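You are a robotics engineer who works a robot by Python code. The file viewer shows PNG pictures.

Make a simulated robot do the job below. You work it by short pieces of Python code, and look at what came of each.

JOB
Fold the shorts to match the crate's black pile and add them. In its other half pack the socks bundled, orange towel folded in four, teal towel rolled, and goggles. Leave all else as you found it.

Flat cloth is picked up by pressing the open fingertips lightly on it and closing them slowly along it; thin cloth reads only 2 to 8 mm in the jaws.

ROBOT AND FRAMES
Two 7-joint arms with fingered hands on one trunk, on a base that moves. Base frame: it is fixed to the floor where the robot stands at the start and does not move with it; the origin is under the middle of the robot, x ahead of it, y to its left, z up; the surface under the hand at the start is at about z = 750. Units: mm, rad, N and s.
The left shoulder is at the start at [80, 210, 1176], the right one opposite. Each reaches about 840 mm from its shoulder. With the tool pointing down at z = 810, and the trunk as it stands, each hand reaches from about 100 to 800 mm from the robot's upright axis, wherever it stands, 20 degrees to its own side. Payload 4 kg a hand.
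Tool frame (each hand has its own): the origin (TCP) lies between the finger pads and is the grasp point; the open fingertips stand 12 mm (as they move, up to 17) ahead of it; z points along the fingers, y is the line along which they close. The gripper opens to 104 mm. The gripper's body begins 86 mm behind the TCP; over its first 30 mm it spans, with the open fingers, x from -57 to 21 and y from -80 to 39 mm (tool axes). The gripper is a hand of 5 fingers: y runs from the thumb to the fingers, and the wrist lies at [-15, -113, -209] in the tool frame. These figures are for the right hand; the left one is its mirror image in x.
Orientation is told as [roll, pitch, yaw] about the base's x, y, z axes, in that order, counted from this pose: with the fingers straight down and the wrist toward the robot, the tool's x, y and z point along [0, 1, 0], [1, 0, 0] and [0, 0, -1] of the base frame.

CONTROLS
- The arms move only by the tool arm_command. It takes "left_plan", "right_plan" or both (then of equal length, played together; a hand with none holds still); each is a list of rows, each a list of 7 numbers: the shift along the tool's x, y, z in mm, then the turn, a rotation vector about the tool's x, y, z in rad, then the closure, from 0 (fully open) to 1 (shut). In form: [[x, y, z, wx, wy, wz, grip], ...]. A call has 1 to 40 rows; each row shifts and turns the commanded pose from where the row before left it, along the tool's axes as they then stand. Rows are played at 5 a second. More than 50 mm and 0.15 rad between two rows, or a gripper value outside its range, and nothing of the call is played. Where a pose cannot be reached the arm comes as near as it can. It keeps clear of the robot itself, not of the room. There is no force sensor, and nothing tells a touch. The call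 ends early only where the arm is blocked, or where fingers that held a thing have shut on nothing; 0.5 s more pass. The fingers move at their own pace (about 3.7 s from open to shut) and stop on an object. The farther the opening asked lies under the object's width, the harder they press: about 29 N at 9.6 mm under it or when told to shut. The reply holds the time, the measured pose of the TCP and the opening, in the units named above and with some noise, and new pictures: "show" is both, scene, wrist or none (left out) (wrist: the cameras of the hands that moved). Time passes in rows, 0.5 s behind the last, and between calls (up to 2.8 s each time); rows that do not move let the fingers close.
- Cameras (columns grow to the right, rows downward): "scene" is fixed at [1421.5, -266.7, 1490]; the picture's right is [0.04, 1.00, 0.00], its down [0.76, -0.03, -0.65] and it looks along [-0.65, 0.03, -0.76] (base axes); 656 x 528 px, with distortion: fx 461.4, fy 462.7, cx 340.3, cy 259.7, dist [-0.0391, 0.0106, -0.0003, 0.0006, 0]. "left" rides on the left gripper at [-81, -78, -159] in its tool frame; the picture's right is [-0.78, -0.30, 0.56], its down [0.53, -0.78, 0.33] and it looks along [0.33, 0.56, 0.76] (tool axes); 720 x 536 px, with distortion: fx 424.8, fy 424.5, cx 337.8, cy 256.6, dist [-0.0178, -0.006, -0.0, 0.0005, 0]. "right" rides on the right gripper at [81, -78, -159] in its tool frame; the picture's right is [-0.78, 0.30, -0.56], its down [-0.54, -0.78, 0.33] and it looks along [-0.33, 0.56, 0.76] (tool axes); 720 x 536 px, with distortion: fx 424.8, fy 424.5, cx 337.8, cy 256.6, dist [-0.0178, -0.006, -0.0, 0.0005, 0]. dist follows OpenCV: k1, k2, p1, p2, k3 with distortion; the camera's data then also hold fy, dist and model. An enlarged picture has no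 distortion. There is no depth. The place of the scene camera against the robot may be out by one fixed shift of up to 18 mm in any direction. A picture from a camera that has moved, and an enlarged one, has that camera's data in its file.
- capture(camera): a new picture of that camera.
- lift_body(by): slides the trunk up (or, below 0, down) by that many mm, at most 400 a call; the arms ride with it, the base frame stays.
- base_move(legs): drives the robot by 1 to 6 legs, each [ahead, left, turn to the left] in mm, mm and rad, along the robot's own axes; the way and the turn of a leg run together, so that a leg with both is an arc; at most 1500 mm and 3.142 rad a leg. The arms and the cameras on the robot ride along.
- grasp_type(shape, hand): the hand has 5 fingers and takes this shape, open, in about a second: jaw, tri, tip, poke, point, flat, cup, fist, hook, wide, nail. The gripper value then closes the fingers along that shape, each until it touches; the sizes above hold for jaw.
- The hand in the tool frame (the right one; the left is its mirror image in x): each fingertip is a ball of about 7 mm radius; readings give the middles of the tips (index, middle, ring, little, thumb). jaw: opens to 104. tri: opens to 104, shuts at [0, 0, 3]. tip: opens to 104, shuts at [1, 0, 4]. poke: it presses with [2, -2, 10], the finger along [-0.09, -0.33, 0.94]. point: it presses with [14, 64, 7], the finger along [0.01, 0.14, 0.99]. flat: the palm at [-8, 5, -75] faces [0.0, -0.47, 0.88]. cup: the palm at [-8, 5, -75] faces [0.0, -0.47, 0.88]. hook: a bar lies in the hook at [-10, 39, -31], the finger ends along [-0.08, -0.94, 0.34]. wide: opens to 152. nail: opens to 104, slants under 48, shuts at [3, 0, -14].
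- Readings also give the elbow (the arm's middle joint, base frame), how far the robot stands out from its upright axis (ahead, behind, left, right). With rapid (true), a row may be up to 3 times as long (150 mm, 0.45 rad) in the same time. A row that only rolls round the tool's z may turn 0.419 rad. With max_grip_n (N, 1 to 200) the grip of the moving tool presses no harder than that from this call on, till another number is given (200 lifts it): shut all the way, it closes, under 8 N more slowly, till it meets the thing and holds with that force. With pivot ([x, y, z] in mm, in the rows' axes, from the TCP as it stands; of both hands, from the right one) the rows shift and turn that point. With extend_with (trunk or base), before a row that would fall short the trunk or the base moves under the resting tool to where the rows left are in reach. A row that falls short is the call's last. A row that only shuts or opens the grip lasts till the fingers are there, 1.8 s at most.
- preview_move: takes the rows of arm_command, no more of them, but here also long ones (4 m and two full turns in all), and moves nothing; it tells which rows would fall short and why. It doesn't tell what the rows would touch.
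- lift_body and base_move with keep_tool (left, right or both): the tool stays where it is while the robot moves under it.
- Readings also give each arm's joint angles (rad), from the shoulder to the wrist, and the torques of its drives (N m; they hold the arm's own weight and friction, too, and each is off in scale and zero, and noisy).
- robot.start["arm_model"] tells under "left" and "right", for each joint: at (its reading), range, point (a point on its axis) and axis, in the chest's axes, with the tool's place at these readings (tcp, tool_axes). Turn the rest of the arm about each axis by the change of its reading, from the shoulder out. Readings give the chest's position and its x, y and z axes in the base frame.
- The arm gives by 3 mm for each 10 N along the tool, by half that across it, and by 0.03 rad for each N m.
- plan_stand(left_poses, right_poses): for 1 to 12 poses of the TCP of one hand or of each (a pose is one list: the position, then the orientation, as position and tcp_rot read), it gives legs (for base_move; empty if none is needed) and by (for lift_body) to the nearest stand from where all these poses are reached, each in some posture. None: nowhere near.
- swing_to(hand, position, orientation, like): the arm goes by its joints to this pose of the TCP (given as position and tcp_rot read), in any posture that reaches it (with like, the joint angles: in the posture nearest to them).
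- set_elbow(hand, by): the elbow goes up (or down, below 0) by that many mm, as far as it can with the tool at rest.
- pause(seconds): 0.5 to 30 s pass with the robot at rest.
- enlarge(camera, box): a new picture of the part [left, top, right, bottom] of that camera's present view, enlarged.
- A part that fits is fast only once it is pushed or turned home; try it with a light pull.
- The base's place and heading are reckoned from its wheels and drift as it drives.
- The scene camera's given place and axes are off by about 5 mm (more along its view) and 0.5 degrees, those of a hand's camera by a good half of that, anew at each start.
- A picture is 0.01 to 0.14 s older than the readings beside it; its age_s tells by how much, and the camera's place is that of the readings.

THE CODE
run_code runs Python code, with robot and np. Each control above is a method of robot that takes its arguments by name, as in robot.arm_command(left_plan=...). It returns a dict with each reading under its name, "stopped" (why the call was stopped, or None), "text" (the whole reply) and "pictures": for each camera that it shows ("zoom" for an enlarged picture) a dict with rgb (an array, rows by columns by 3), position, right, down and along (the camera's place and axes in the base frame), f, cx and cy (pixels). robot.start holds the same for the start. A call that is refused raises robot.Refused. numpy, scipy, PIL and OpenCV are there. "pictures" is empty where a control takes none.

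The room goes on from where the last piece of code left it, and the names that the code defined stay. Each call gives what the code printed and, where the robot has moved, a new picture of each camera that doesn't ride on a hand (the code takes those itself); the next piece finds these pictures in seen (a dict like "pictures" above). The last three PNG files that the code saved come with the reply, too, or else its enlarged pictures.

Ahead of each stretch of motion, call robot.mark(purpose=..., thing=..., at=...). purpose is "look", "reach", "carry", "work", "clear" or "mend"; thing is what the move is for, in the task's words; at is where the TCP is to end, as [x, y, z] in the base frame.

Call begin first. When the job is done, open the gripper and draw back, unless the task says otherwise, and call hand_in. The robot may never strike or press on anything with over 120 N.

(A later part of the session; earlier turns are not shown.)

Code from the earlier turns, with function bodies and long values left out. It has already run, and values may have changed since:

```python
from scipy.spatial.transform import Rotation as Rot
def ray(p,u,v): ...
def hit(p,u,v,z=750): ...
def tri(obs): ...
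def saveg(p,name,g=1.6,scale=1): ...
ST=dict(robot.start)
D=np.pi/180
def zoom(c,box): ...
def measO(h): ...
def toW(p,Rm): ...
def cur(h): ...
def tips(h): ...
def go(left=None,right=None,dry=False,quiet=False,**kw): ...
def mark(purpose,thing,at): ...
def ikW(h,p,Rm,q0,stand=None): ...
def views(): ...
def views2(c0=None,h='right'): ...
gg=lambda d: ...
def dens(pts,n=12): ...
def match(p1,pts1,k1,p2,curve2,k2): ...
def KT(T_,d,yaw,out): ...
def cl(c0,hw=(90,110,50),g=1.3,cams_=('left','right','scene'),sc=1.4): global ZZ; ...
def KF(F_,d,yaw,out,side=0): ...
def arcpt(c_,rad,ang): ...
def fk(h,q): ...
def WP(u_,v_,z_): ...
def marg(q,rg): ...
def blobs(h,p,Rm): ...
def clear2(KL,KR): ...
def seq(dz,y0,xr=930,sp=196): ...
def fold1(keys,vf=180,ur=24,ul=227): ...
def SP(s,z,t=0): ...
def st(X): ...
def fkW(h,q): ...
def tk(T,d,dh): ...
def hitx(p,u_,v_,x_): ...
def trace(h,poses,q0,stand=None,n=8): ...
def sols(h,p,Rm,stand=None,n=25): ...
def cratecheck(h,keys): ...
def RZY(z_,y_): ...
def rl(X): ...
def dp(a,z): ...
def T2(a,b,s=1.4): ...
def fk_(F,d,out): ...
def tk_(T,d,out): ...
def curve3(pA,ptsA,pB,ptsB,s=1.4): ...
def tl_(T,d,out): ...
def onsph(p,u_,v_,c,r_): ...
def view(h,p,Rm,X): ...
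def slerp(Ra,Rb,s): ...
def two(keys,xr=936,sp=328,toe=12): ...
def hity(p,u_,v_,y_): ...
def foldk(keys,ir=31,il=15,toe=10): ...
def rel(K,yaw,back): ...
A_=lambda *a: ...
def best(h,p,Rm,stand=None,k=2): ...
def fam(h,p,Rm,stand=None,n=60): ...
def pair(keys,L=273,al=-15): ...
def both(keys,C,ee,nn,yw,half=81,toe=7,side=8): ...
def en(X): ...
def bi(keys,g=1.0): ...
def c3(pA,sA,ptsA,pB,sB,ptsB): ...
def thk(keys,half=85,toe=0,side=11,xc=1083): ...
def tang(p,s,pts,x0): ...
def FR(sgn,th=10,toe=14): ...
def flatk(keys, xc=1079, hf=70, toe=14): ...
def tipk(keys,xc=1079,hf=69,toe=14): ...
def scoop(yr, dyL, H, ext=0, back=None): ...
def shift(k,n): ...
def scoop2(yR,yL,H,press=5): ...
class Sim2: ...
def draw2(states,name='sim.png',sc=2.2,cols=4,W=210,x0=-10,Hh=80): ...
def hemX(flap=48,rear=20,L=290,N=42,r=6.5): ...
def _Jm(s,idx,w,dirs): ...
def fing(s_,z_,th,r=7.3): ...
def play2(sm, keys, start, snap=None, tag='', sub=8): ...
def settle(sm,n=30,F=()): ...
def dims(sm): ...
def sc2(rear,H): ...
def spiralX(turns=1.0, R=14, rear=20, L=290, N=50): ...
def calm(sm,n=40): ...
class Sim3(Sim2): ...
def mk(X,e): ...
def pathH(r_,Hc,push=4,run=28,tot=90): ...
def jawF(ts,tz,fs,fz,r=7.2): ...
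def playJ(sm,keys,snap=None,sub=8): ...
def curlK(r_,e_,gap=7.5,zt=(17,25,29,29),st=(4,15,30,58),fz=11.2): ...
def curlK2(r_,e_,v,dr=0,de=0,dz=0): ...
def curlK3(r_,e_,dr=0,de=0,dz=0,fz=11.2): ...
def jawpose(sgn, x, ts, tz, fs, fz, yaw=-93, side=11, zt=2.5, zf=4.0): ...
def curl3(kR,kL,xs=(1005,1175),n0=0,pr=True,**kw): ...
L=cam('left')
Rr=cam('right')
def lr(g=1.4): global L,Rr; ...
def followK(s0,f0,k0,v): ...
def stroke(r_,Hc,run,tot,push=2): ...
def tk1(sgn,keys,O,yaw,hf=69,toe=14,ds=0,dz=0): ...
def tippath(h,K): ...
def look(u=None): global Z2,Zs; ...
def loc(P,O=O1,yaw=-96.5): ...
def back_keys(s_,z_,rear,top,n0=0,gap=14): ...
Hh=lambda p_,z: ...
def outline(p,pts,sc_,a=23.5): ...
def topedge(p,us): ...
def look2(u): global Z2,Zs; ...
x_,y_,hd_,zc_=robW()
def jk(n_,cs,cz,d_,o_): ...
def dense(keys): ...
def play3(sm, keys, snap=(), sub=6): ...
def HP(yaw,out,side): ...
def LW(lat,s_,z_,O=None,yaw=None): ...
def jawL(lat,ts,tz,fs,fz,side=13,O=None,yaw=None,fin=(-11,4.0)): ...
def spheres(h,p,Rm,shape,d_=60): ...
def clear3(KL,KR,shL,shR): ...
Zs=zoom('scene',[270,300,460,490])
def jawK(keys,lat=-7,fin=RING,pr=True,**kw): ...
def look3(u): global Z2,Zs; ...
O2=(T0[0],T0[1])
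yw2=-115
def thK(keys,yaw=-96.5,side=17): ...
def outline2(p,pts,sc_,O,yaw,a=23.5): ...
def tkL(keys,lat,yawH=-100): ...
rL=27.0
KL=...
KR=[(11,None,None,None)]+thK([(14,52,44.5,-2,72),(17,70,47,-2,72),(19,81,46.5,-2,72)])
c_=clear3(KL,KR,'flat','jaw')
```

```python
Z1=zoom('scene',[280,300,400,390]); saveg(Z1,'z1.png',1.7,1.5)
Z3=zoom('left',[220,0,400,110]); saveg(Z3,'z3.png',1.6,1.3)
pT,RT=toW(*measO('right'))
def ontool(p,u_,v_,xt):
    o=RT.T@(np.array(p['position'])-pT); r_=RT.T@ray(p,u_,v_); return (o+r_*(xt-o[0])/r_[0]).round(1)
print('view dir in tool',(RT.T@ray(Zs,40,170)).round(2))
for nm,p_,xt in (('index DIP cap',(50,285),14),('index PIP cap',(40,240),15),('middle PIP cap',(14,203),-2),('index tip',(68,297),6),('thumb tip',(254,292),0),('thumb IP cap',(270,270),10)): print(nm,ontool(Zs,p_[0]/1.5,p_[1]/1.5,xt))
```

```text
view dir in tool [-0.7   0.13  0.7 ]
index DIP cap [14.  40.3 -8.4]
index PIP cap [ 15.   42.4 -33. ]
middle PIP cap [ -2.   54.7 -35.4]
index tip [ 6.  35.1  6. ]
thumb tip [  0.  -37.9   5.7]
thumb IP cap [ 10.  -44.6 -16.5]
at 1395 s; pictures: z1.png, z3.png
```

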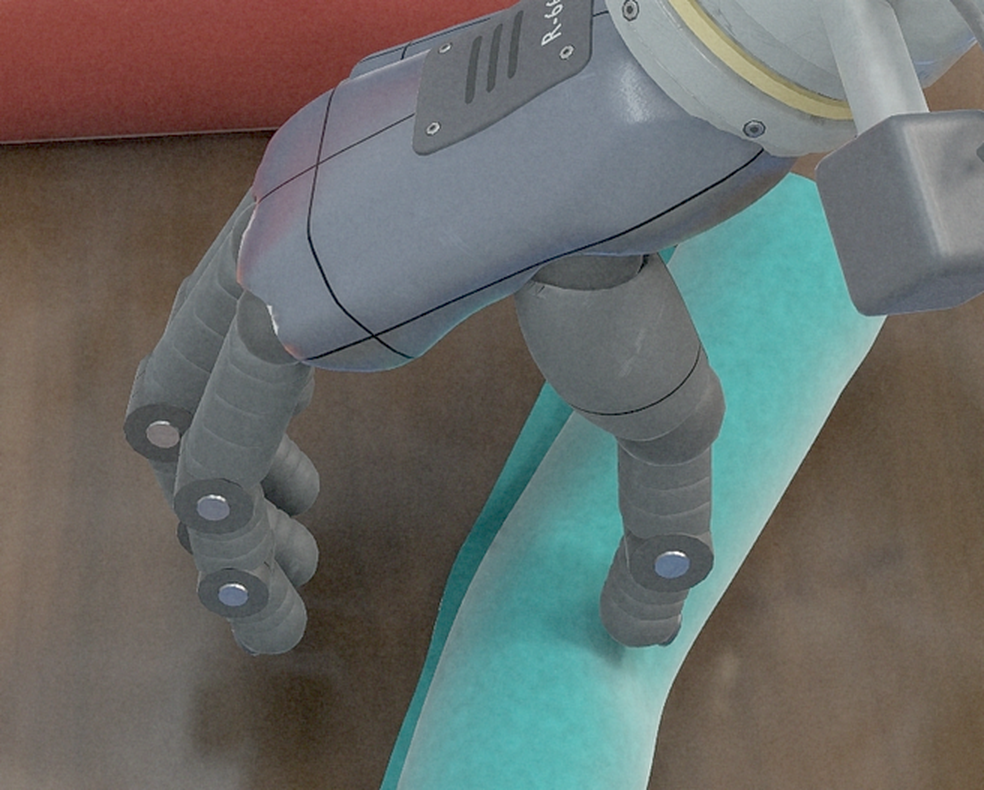

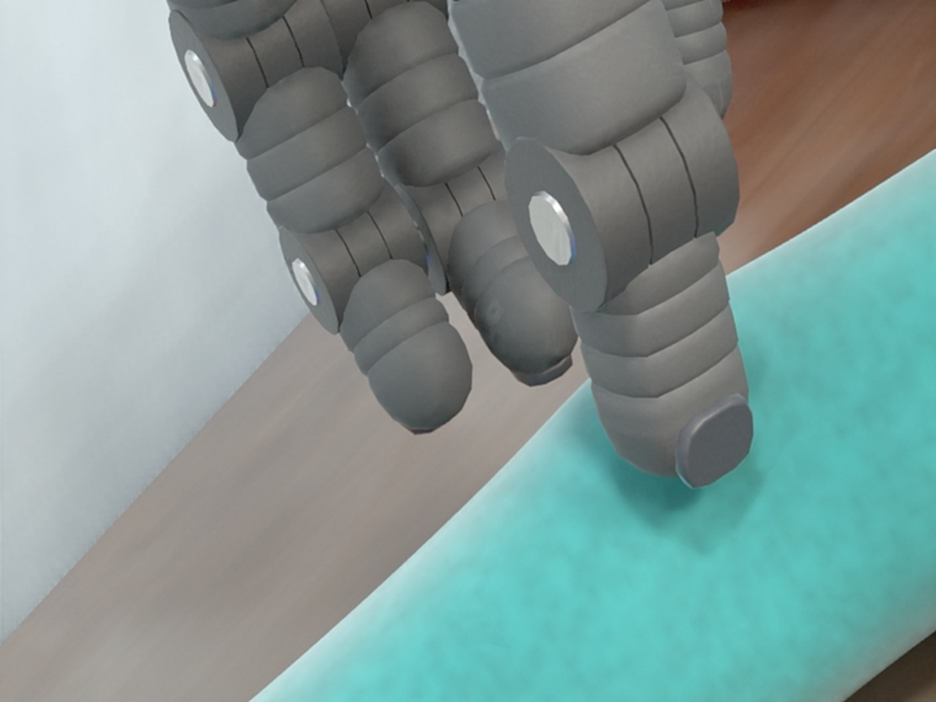

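```python
def thK2(keys):
    K=[]
    for n_,lat,s_,z_,o_,d_,yaw,sd in keys:
        Rm=HP(yaw,o_,sd); p_=LW(lat,s_,z_,O2,yw2)-Rm@A_(0,-d_/2,2.5)-A_(1.3,1.6,-0.5); K.append((n_,p_,Rm,gg(d_)))
        print(n_,p_.round(1),[(loc(p_+Rm@A_(*c_),O2,yw2).tolist(),round((p_+Rm@A_(*c_))[2]-750)) for c_ in ((6,d_/2,3.5),(-28,d_/2,0.5))])
    return K
KR=thK2([(2,1,69,48,3,72,-98,19),(4,3,57,37,10,72,-101,22),(6,6,52,22,17,72,-104,26),(8,8,54,10.5,22,72,-107,30),(10,8,61,10.5,22,72,-108,30),(13,8,70,20,17,72,-108,30),(15,8,77,26.5,13,72,-108,30)])
KL=[(10,None,None,None)]+tkL([(15,rL+43,40,13)],80)
c_=clear3(KL,KR,'flat','jaw'); print(c_); go(left=KL,right=KR,dry=True)
assert min(c_[0])>=2 and min(c_[1])>=8
mark('work','teal towel',KR[-1][1])
go(left=KL,right=KR); print([ (loc(t_,O2,yw2).tolist(),round(t_[2]-750,1)) for t_ in tips('right')]); look3(285)
```

```text
2 [1070.2 -258.6  802.7] [([27.2, 138.0], 53), ([-4.3, 148.1], 45)]
4 [1075.3 -247.5  796. ] [([25.4, 126.1], 51), ([-5.9, 135.7], 41)]
6 [1078.5 -242.5  785.2] [([24.3, 120.0], 45), ([-6.3, 129.6], 34)]
8 [1078.  -243.4  776.5] [([22.3, 120.5], 40), ([-7.6, 130.2], 27)]
10 [1074.5 -249.6  776.5] [([21.2, 127.8], 40), ([-8.9, 136.9], 27)]
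13 [1070.3 -258.9  783.1] [([21.5, 139.0], 44), ([-8.7, 147.0], 30)]
15 [1067.1 -266.   787.2] [([21.6, 147.5], 45), ([-8.7, 154.4], 31)]
([47, 45, 37, 31, 27, 23, 22, 22, 23, 25, 27, 28, 30, 31, 33], [56, 58, 59, 60, 60, 58, 55, 54, 52, 50, 48, 47, 46, 44, 43])
left max step 3.5 rot 0.003
right max step 7.3 rot 0.072
every row is in reach
left fingertips at the last pose, as now bent (base frame): [[1165.0, -224.0, 794.0], [1182.0, -243.0, 790.0], [1205.0, -243.0, 791.0], [1236.0, -228.0, 795.0], [1156.0, -173.0, 806.0]]
right fingertips at the last pose, as now bent (base frame): [[1099.0, -289.0, 795.0], [1084.0, -287.0, 786.0], [1069.0, -285.0, 782.0], [1049.0, -281.0, 785.0], [1113.0, -220.0, 776.0]]
left model: max err 0.0 lowest elbow [1387.  181. 1099.] last elbow [1387.  181. 1099.] q [ 0.74  1.58 -2.24  1.39  0.6  -0.01  1.2 ]
right model: max err 0.0 lowest elbow [735.  32. 972.] last elbow [729.  26. 987.] q [ 0.06  1.24 -1.61  1.02  0.3  -0.92  2.01]
left at [1175.1 -162.   743.4] off [-0.   0.6 -0.6] rot off [ 0.4  0.1 -0.2] open 0.0 elbow [1386.  184. 1102.] q [ 0.75  1.59 -2.24  1.4   0.6   0.    1.21] tq [-0.04, 11.91, 4.75, -0.53, -0.05, 0.61, 0.02]
   tips [[-12.6, 95.6, -25.1], [11.1, 106.3, -19.9], [33.3, 97.7, -24.1], [55.5, 75.1, -36.5], [-40.3, 55.0, -46.7]] low z [786.2 782.6 783.1 787.8 798.1]
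right at [1068.7 -264.3  786.7] off [ 1.6  1.7 -0.5] rot off [ 0.1 -0.4  0.3] open 57.6 elbow [726.  26. 989.] q [ 0.07  1.25 -1.62  1.03  0.3  -0.93  2.02] tq [0.72, 14.27, 5.87, 2.37, -0.75, 0.16, -0.02]
   tips [[6.7, 36.0, 3.9], [-11.3, 35.4, 3.8], [-27.3, 37.0, 0.1], [-42.9, 39.7, -11.8], [0.1, -38.2, 2.2]] low z [787.7 778.8 774.4 777.3 769.4]
t 1398.7 chest z 1082.9
[([23.3, 145.1], np.float64(44.7)), ([8.0, 148.4], np.float64(35.8)), ([-7.2, 153.1], np.float64(31.4)), ([-26.2, 157.6], np.float64(34.3)), ([7.7, 74.5], np.float64(26.4))]
at 1399 s; pictures: scene, z.png, z2.png, lr.png
```

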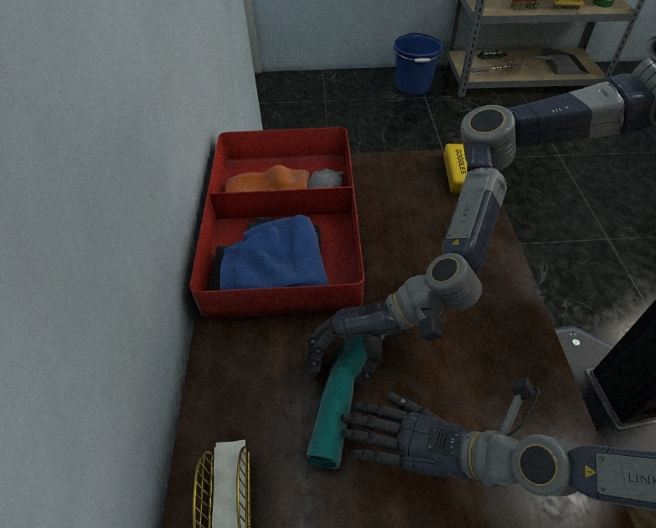

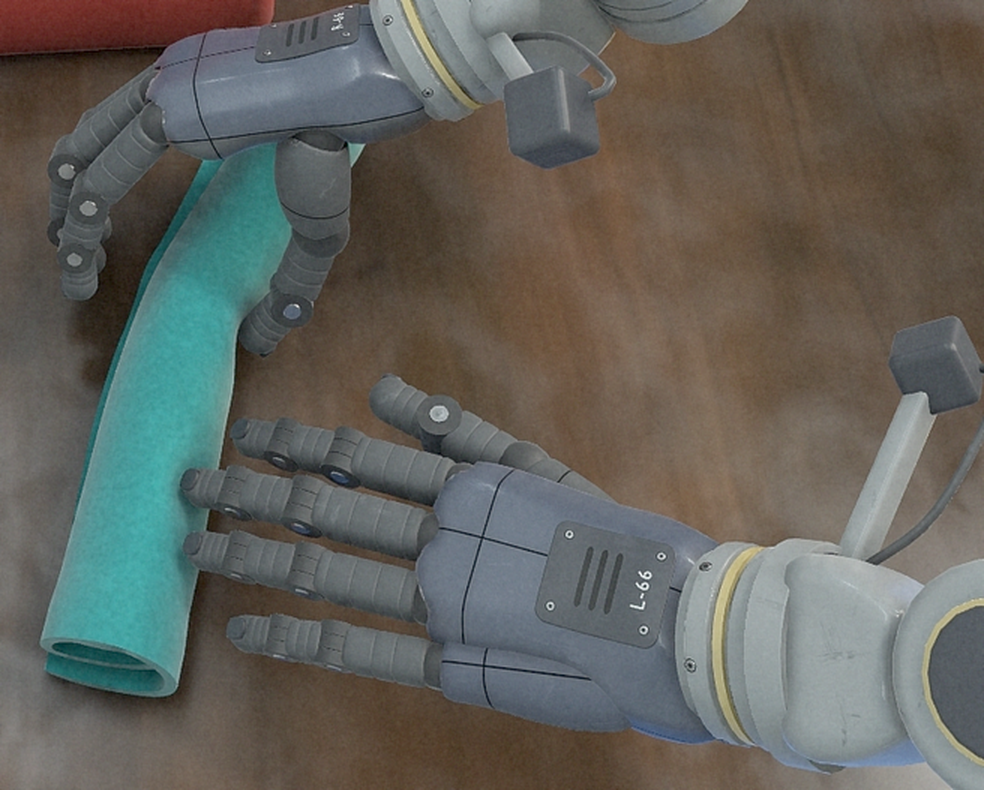

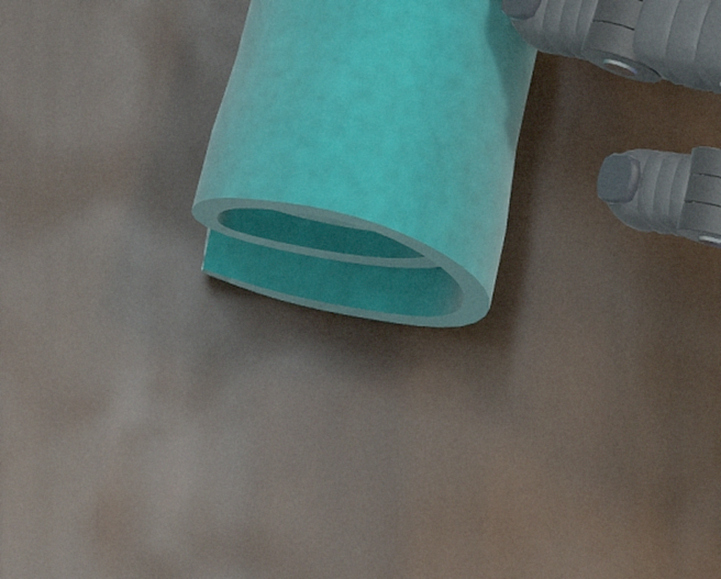

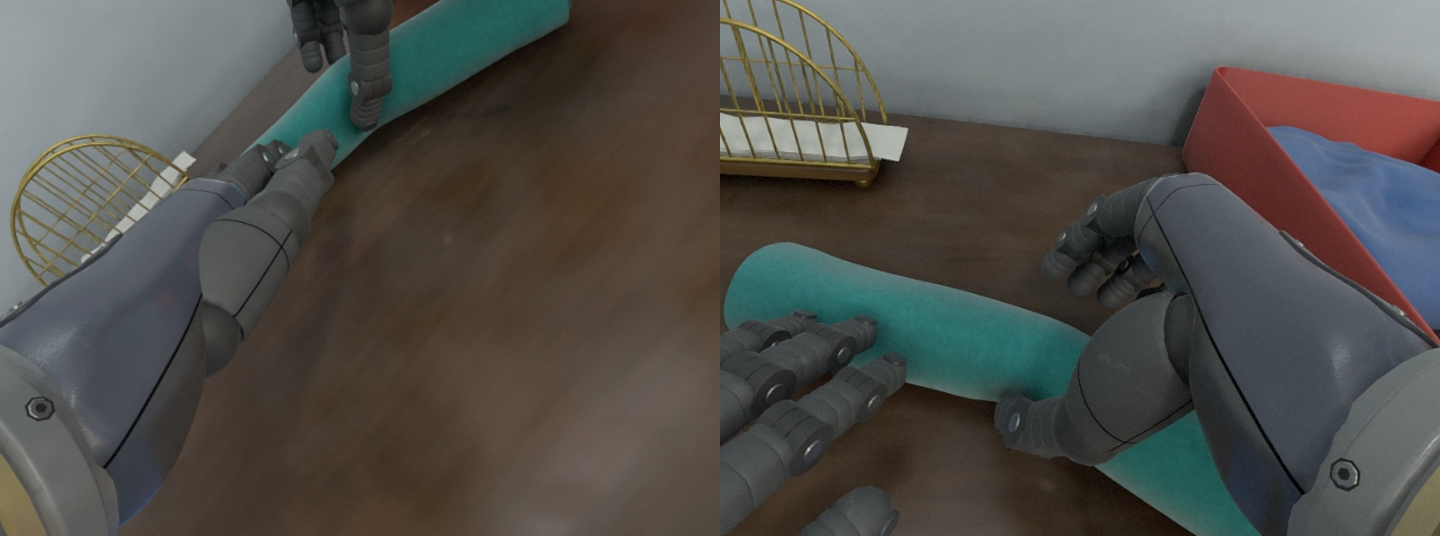

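```python
Rg=HP(-108,13,30); pg=LW(12.5,96,29,O2,yw2)-A_(1.3,1.6,-0.5); print(pg.round(1),cur('right')[0].round(1))
KR=[(7,pg,Rg,gg(34)),(10,pg+A_(0,0,1),Rg,gg(26))]
pL,RL=cur('left')
KL=[(7,None,None,None),(10,pL+A_(10,16,14),RL,0.0)]
c_=clear3(KL,KR,'flat','jaw'); print(c_)
assert min(c_[0])>=2 and min(c_[1])>=8
mark('reach','teal towel',pg)
go(left=KL,right=KR,max_grip_n=10); print([ (loc(t_,O2,yw2).tolist(),round(t_[2]-750,1)) for t_ in tips('right')]); look3(285)
```

```text
[1075.  -252.6  779.5] [1067.1 -266.   787.2]
([31, 29, 27, 26, 26, 26, 26, 28, 34, 41], [44, 45, 46, 47, 48, 48, 48, 48, 48, 48])
left at [1185.7 -145.9  757.4] off [ 0.6  0.8 -0.6] rot off [ 0.3  0.2 -0.2] open 0.0 elbow [1395.  200. 1116.] q [ 0.81  1.64 -2.24  1.48  0.6   0.    1.2 ] tq [0.03, 11.84, 4.77, -0.52, -0.04, 0.64, 0.05]
   tips [[-12.6, 95.6, -25.1], [11.1, 106.3, -19.9], [33.3, 97.7, -24.1], [55.5, 75.1, -36.5], [-40.3, 55.0, -46.7]] low z [800.4 796.8 797.2 802.  812.2]
right at [1075.6 -251.   780.6] off [0.6 1.6 0.1] rot off [ 0.  -0.3  0.2] open 19.4 elbow [728.  28. 983.] q [ 0.06  1.23 -1.62  1.06  0.27 -0.96  2.05] tq [0.38, 13.86, 5.77, 1.79, -0.6, 0.33, -0.02]
   tips [[5.5, 13.7, 2.4], [-11.4, 15.9, 2.4], [-26.7, 12.7, 0.6], [-42.8, 13.0, -11.8], [1.6, -14.3, 1.4]] low z [777.3 769.5 762.8 765.4 770. ]
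t 1401.3 chest z 1082.9
[([19.4, 108.6], np.float64(34.3)), ([5.4, 114.5], np.float64(26.5)), ([-8.8, 114.5], np.float64(19.8)), ([-28.8, 116.7], np.float64(22.4)), ([12.2, 82.3], np.float64(27.0))]
at 1401 s; pictures: scene, z.png, z2.png, lr.png
```

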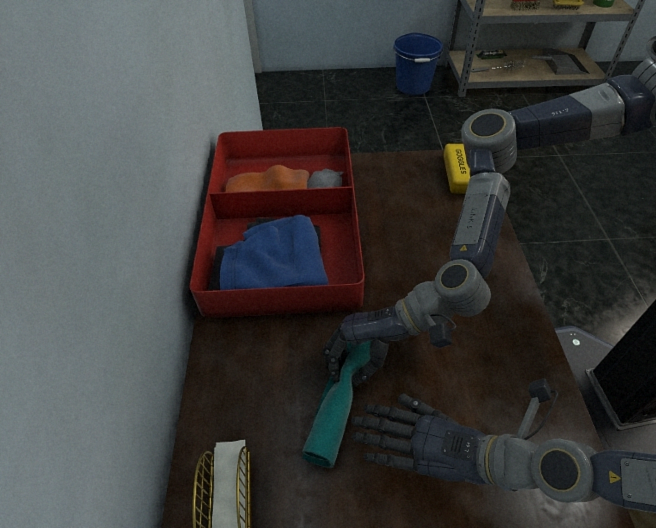

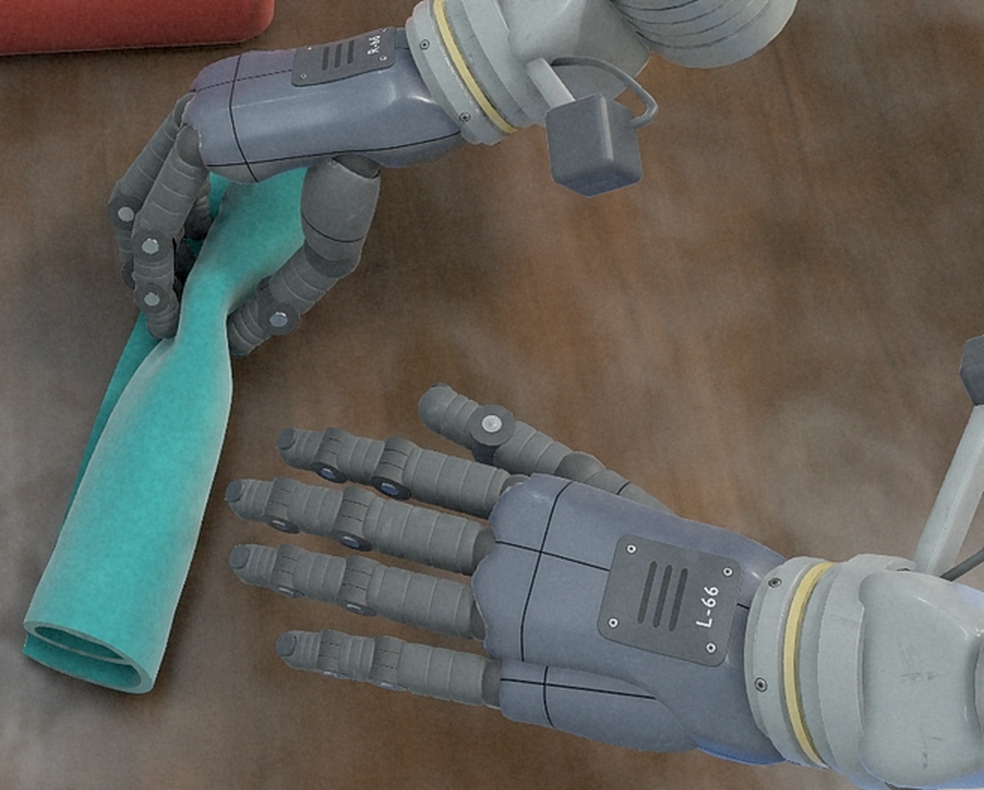

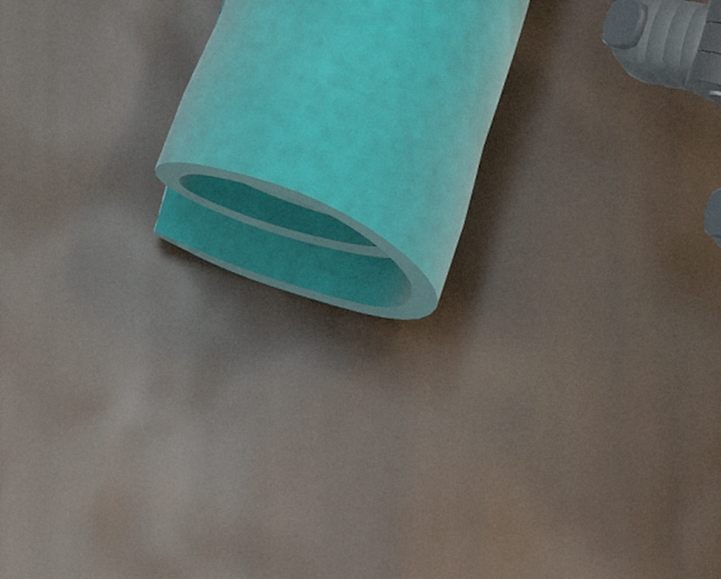

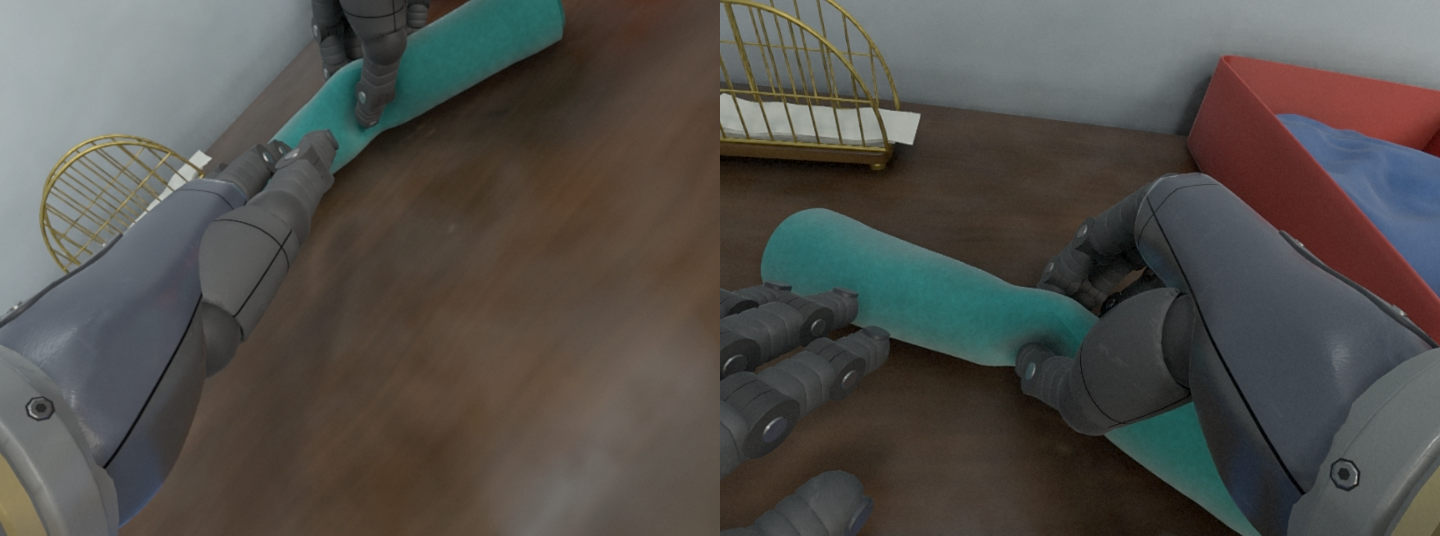

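```python
p0=cur('right')[0]
KR=[(4,p0+A_(2,7,16),Rg,None),(12,A_(1058,-247,900),HP(-113,13,30),None)]
KL=[(12,A_(1262,-45,815),RL,0.0)]
c_=clear3(KL,KR,'flat','jaw'); print(c_); go(left=KL,right=KR,dry=True)
assert min(c_[0])>=2 and min(c_[1])>=8
mark('carry','teal towel',A_(511,-352,785))
go(left=KL,right=KR)
Zs=zoom('scene',[270,270,470,470]); saveg(Zs,'z.png',1.4,1.5); lr()
```

```text
([49, 55, 61, 68, 76, 84, 94, 106, 119, 133, 148, 165], [50, 51, 53, 55, 58, 59, 60, 62, 67, 75, 84, 91])
left max step 11.6 rot 0.000
right max step 18.7 rot 0.011
every row is in reach
left fingertips at the last pose, as now bent (base frame): [[1248.0, -104.0, 864.0], [1265.0, -122.0, 861.0], [1289.0, -123.0, 861.0], [1319.0, -107.0, 866.0], [1239.0, -52.0, 877.0]]
right fingertips at the last pose, as now bent (base frame): [[1093.0, -250.0, 904.0], [1077.0, -248.0, 896.0], [1064.0, -241.0, 889.0], [1045.0, -234.0, 892.0], [1098.0, -223.0, 896.0]]
left model: max err 0.3 lowest elbow [1402.  206. 1118.] last elbow [1424.  307. 1187.] q [ 1.19  1.88 -2.27  1.77  0.57  0.17  1.18]
right model: max err 0.3 lowest elbow [733.  27. 984.] last elbow [ 718.   14. 1038.] q [ 0.1   1.42 -1.51  1.23  0.45 -1.23  1.94]
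left at [1262.7  -44.3  813.9] off [ 0.7  0.7 -1.1] rot off [ 0.4  0.1 -0.2] open 0.0 elbow [1434.  330. 1159.] q [ 1.27  1.79 -2.15  1.77 -0.26  0.17  1.92] tq [0.22, 9.91, 4.77, -0.24, 0.14, -0.32, 0.05]
   tips [[-12.6, 95.6, -25.1], [11.1, 106.3, -19.9], [33.3, 97.7, -24.1], [55.5, 75.1, -36.5], [-40.3, 55.0, -46.7]] low z [856.7 853.1 853.6 858.3 868.6]
right at [1057.9 -245.6  899.3] off [-0.1  1.4 -0.7] rot off [ 0.5 -0.3  0.4] open 19.1 elbow [ 714.   14. 1036.] q [ 0.11  1.42 -1.49  1.24  0.46 -1.23  1.94] tq [0.21, 13.42, 6.45, 1.04, -0.85, 0.58, 0.03]
   tips [[6.2, 14.5, 4.0], [-10.9, 15.7, 4.1], [-27.2, 11.5, 0.9], [-42.8, 13.0, -11.8], [-0.4, -14.0, 2.6]] low z [895.1 886.9 880.7 884.1 886.9]
t 1405.1 chest z 1082.8
at 1406 s; pictures: scene, z.png, lr.png
```

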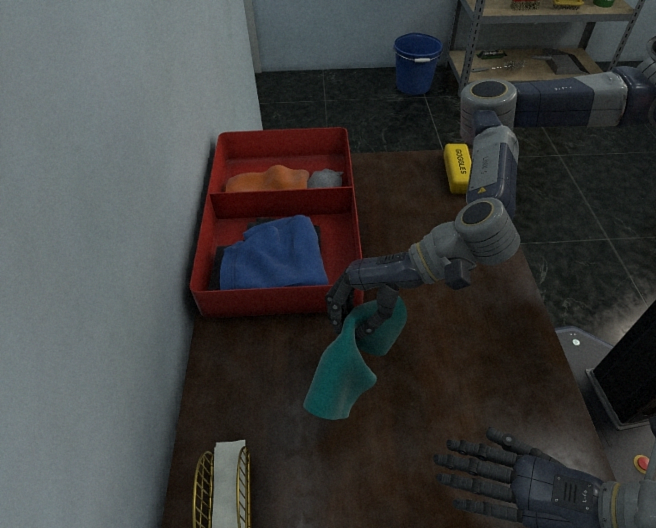

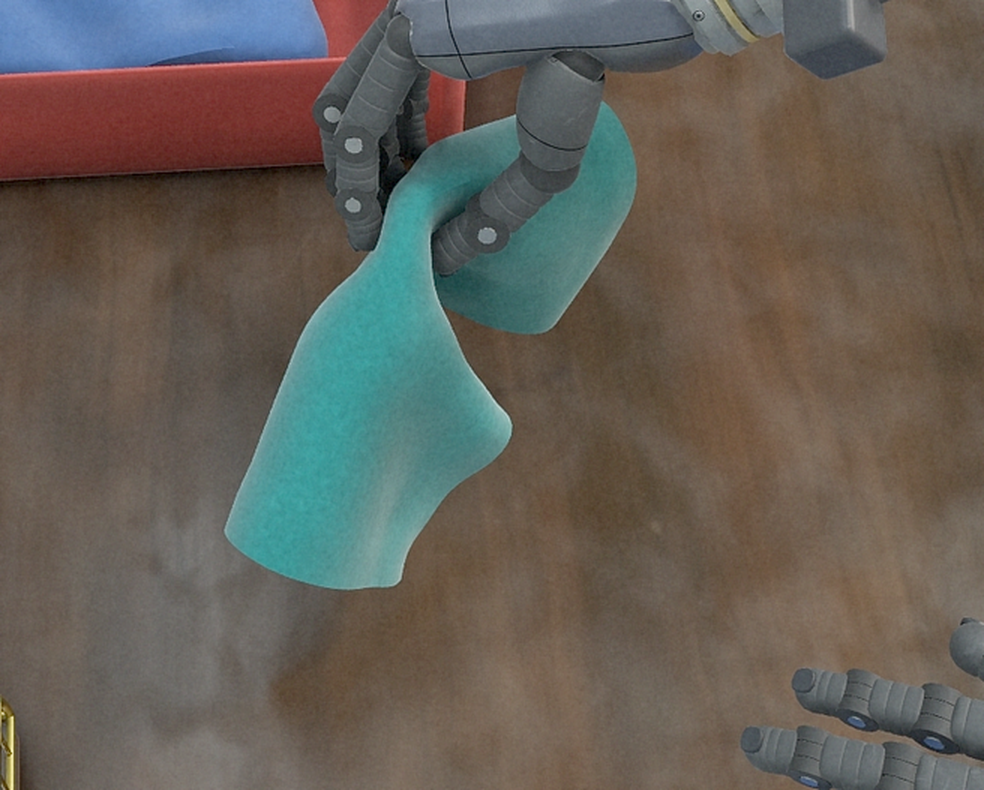

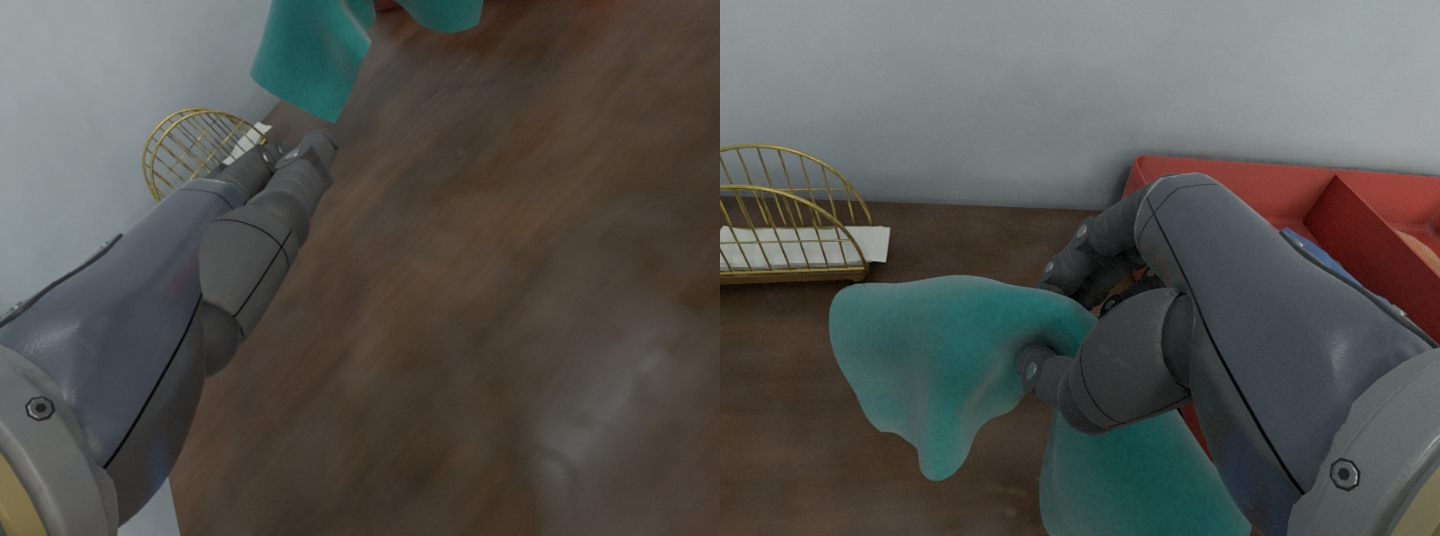

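```python
Z3=zoom('left',[220,0,520,160]); saveg(Z3,'z3.png',1.5,1.4)
Z4=zoom('right',[80,240,560,536]); saveg(Z4,'z4.png',1.5,1.4)
print(L['position'],Rr['position'],Zs['position'])
```

```text
[1243.75646849   96.36195116  953.92675262] [1092.54427648 -136.31282957 1056.58116842] [1417.19755209 -272.1269281  1478.07731597]
at 1406 s; pictures: z3.png, z4.png
```

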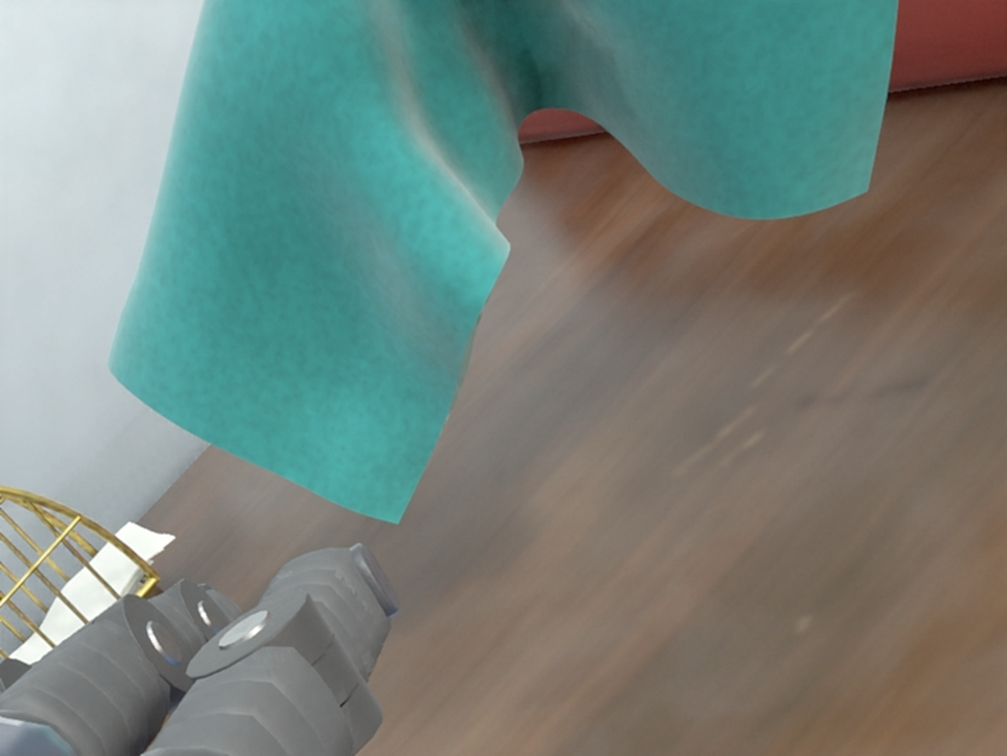

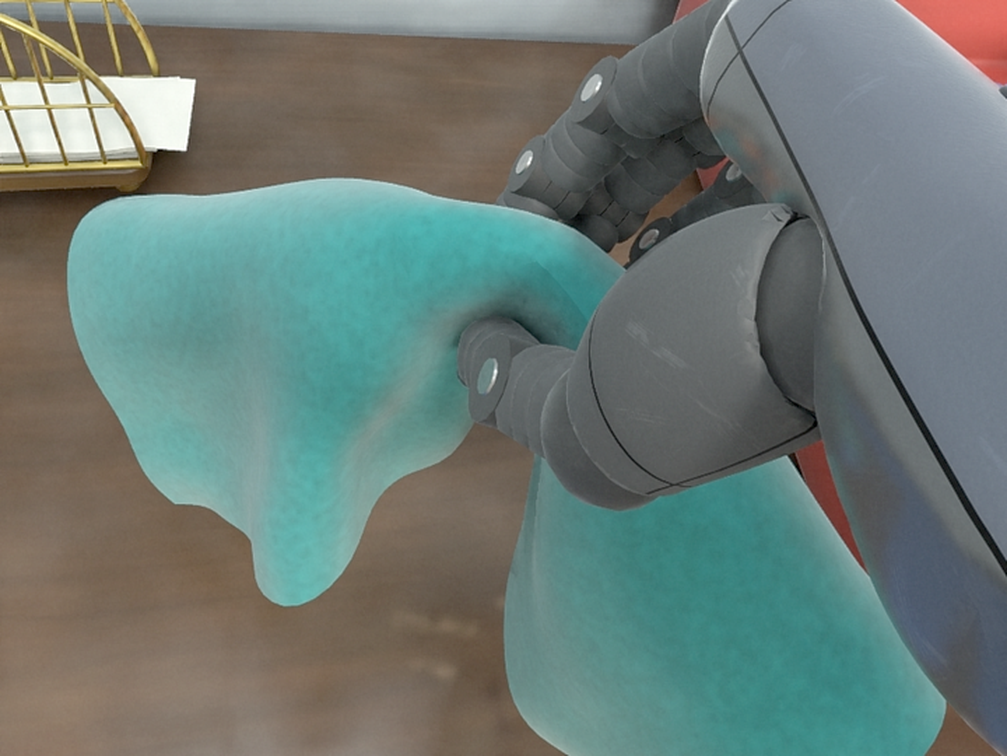

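```python
s14=1.4
def T3(*obs):
    X,e_=tri([(p,u_/s_,v_/s_) for p,s_,u_,v_ in obs]); return X.round(0),np.round(e_,1)
print('left tail corner',T3((Z3,s14,399,523),(Zs,1.5,401,583),(Z4,s14,176,503)))
print('flare',T3((Z3,s14,510,246),(Zs,1.5,511,428),(Z4,s14,288,605)))
print('left end, top',T3((Z3,s14,111,368),(Z4,s14,90,212)), T3((Z3,s14,111,368),(Zs,1.5,270,568)))
print('left end, front',T3((Zs,1.5,225,533),(Z4,s14,130,197)))
print('right tail corner'); c3(Z3,s14,[(868,191),(760,219),(660,185),(600,125),(550,108)],Zs,1.5,[(637,180),(620,222),(585,280),(550,329),(500,331),(445,310)])
print('right edge'); c3(Z3,s14,[(897,5),(885,90)],Zs,1.5,[(605,102),(625,130),(637,180),(620,222),(585,280),(550,329)])
print('thumb',tips('right')[4].round())
```

```text
left tail corner (array([1146., -253.,  788.]), array([1.7, 2.1, 0.5]))
flare (array([1105., -207.,  836.]), array([5.9, 3.8, 2.5]))
left end, top (array([1167., -305.,  856.]), array([0.7, 0.7])) (array([1167., -300.,  857.]), array([0., 0.]))
left end, front (array([1157., -314.,  857.]), array([3.2, 3.2]))
right tail corner
(868, 191) [1034.7 -175.5  797.6] 0.13
(760, 219) [1049.2 -193.9  802.9] 0.02
(660, 185) [1059.  -207.7  820.5] 0.2
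(600, 125) [1072.  -196.7  844.6] 0.03
(550, 108) [1076.2 -204.   852.5] 0.0
right edge
(897, 5) [1024.7 -160.   831.1] 0.09
(885, 90) [1029.1 -166.2  816.7] 0.08
thumb [1064. -234.  894.]
at 1406 s; pictures: none, as the robot has not moved
```

```python
Rd=HP(-87,10,30)
KR=[(8,A_(1078,-292,874),Rd,None),(10,A_(1079,-286,862),Rd,None),(16,A_(1080,-190,836),Rd,None),(20,A_(1081,-148,812),Rd,None),(25,A_(1082,-108,783),HP(-87,4,30),None)]
c_=clear3(None,KR,'flat','jaw'); print(c_); go(right=KR,dry=True)
assert min(c_[0])>=2 and min(c_[1])>=8
mark('mend','teal towel',KR[-1][1])
go(right=KR[:3])
Zs=zoom('scene',[300,280,500,480]); saveg(Zs,'z.png',1.4,1.5); lr()
```

```text
([169, 173, 176, 178, 181, 183, 184, 186, 183, 179, 173, 164, 154, 146, 139, 135, 132, 131, 130, 128, 127, 126, 126, 127, 128], [93, 95, 96, 97, 97, 96, 94, 92, 89, 86, 83, 81, 79, 77, 75, 73, 72, 72, 74, 77, 81, 85, 90, 94, 98])
right max step 20.4 rot 0.057
every row is in reach
right fingertips at the last pose, as now bent (base frame): [[1119.0, -109.0, 784.0], [1105.0, -112.0, 776.0], [1089.0, -109.0, 770.0], [1069.0, -112.0, 773.0], [1111.0, -81.0, 781.0]]
right model: max err 0.2 lowest elbow [660.  50. 953.] last elbow [660.  50. 953.] q [ 0.32  1.12 -1.61  1.55  0.41 -0.96  1.74]
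right at [1080.  -189.2  836.4] off [0.  0.8 0.4] rot off [ 0.3 -0.5  0.2] open 16.2 elbow [663.  32. 992.] q [ 0.29  1.26 -1.54  1.38  0.54 -0.84  1.61] tq [-0.11, 12.93, 7.71, 2.43, -0.44, 1.14, -0.05]
   tips [[4.8, 13.7, 4.3], [-10.5, 14.1, 3.2], [-26.5, 9.8, 0.0], [-41.8, 11.7, -12.2], [2.3, -14.6, 2.3]] low z [830.5 823.8 817.8 820.8 826.1]
t 1409.7 chest z 1082.8
at 1410 s; pictures: scene, z.png, lr.png
```

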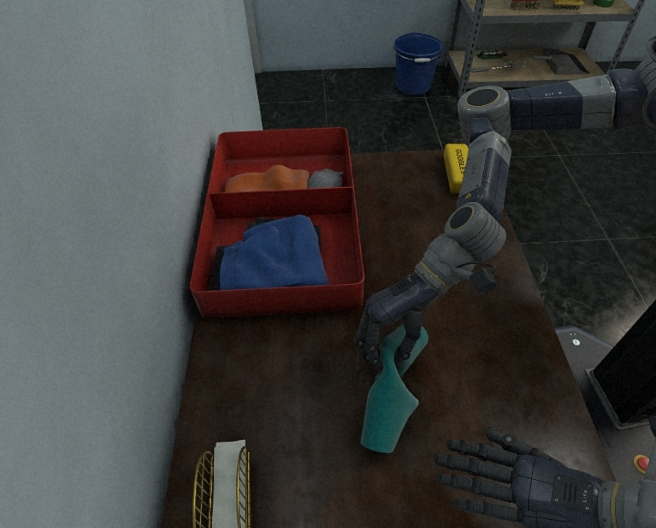

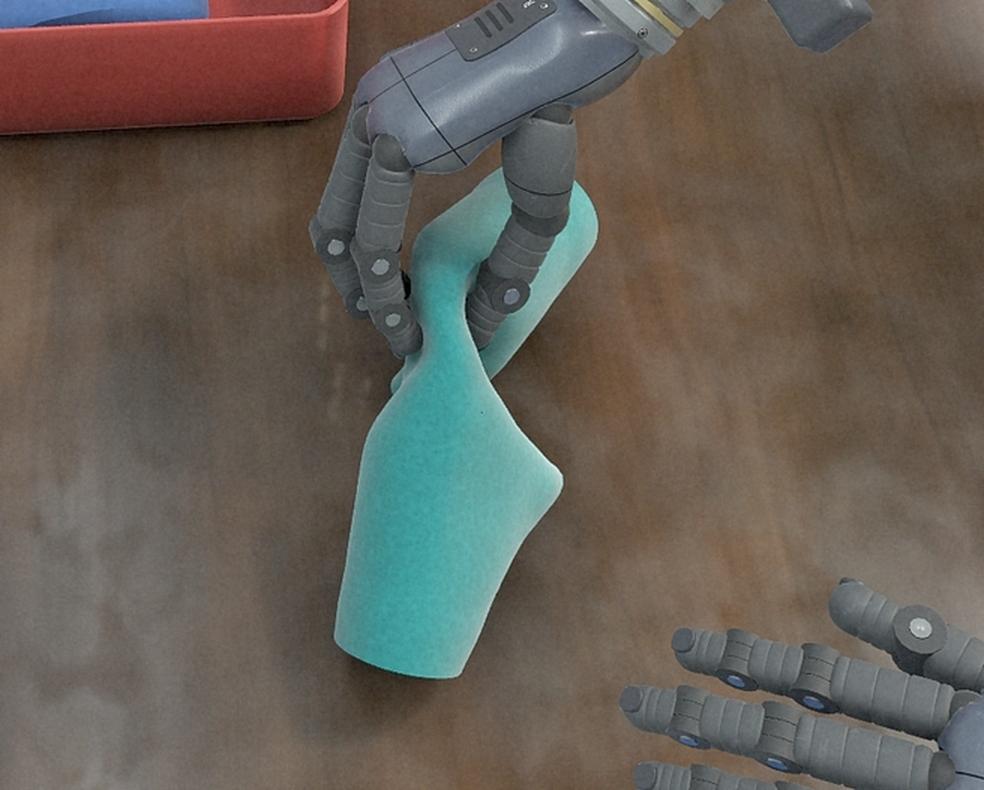

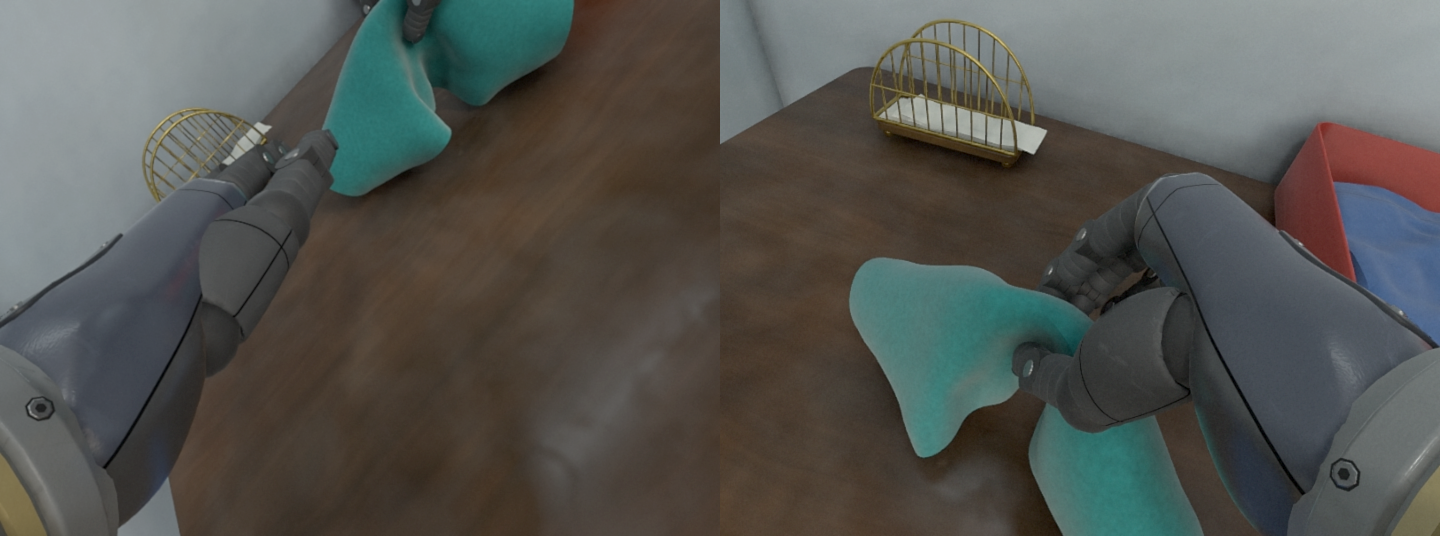

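```python
KR=[(5,A_(1081,-142,815),HP(-85,8,30),None),(11,A_(1082,-88,785),HP(-85,4,28),None)]
go(right=KR)
Zs=zoom('scene',[360,300,560,500]); saveg(Zs,'z.png',1.4,1.5); lr()
```

```text
right at [1082.1  -85.9  785.9] off [0.1 2.1 0.9] rot off [ 0.2 -0.7  0.2] open 15.9 elbow [656.  49. 956.] q [ 0.32  1.13 -1.63  1.63  0.41 -1.01  1.74] tq [0.37, 10.29, 6.73, 3.83, -0.45, 0.74, 0.03]
   tips [[4.8, 13.7, 4.3], [-10.5, 14.1, 3.2], [-28.3, 9.1, -0.1], [-41.8, 11.7, -12.2], [2.3, -14.6, 2.3]] low z [778.4 772.  766.  770.3 777. ]
t 1413.0 chest z 1083.8
at 1413 s; pictures: scene, z.png, lr.png
```

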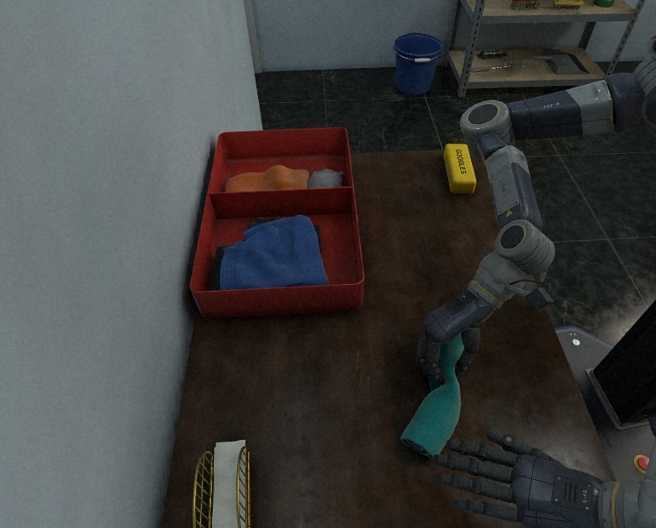

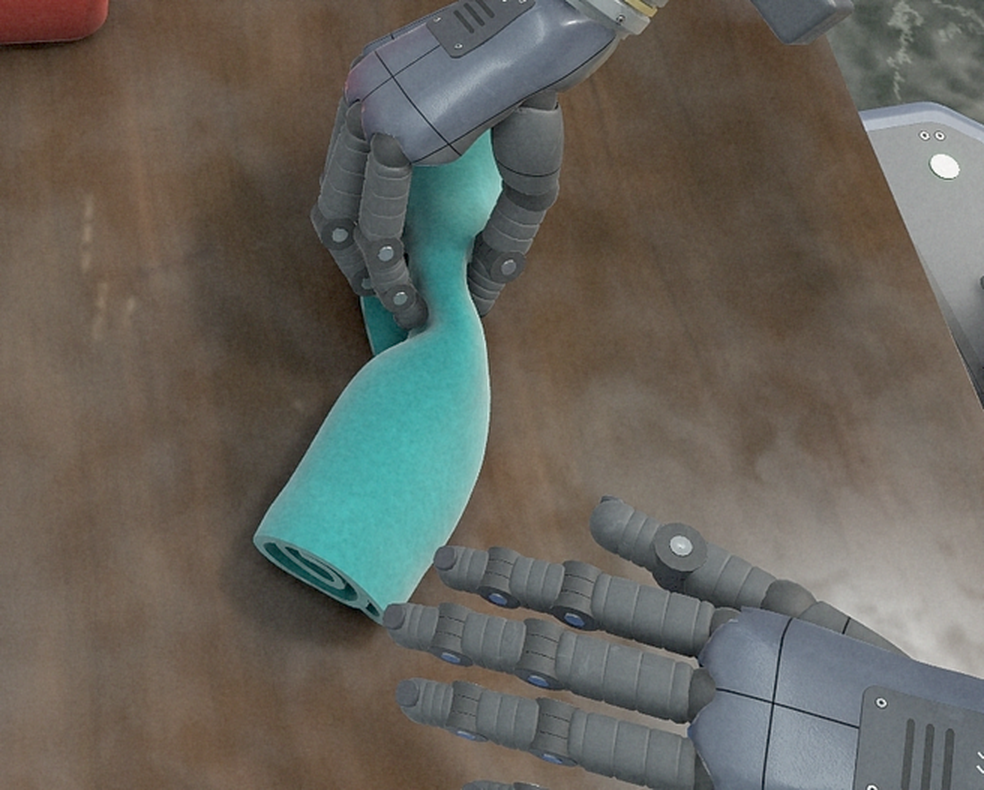

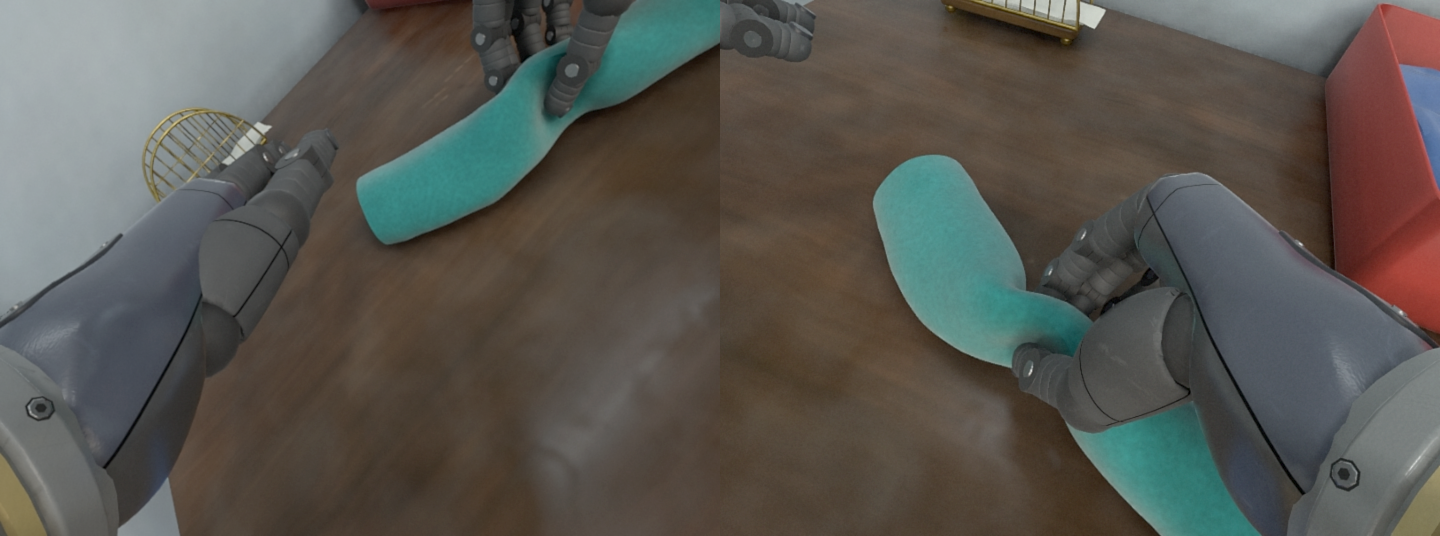

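```python
Z2=zoom('scene',[392,420,452,468]); saveg(Z2,'z2.png',1.4,1.4)
Z3=zoom('left',[440,0,720,200]); saveg(Z3,'z3.png',1.4,1.3)
for p_ in [(500,185),(488,350),(487,440),(455,525),(384,622)]: print('rear',Hh(p_,769).round())
for p_ in [(355,378),(310,450),(254,540)]: print('front',Hh(p_,772).round())
for p_ in [(362,300),(375,353)]: print('far',Hh(p_,755).round())
for p_ in [(718,47),(660,80),(610,106),(555,140),(495,203),(390,244)]: print('rear-bottom L',hit(L,*p_,760).round())
print([hit(Rr,u_-720,v_,765).round() for u_,v_ in ((1070,430),(1110,490),(1150,535))])
```

```text
rear [1025.  -43.  769.]
rear [1102.  -65.  769.]
rear [1140.  -73.  769.]
rear [1173.  -93.  769.]
rear [1208. -127.  769.]
front [1113. -123.  772.]
front [1142. -146.  772.]
front [1177. -173.  772.]
far [1070. -111.  755.]
far [1095. -109.  755.]
rear-bottom L [1009.  -34.  760.]
rear-bottom L [1037.  -48.  760.]
rear-bottom L [1061.  -62.  760.]
rear-bottom L [1093.  -76.  760.]
rear-bottom L [1147.  -77.  760.]
rear-bottom L [1204. -122.  760.]
[array([1057.,  -57.,  765.]), array([1033.,  -42.,  765.]), array([1013.,  -33.,  765.])]
at 1413 s; pictures: z2.png, z3.png
```

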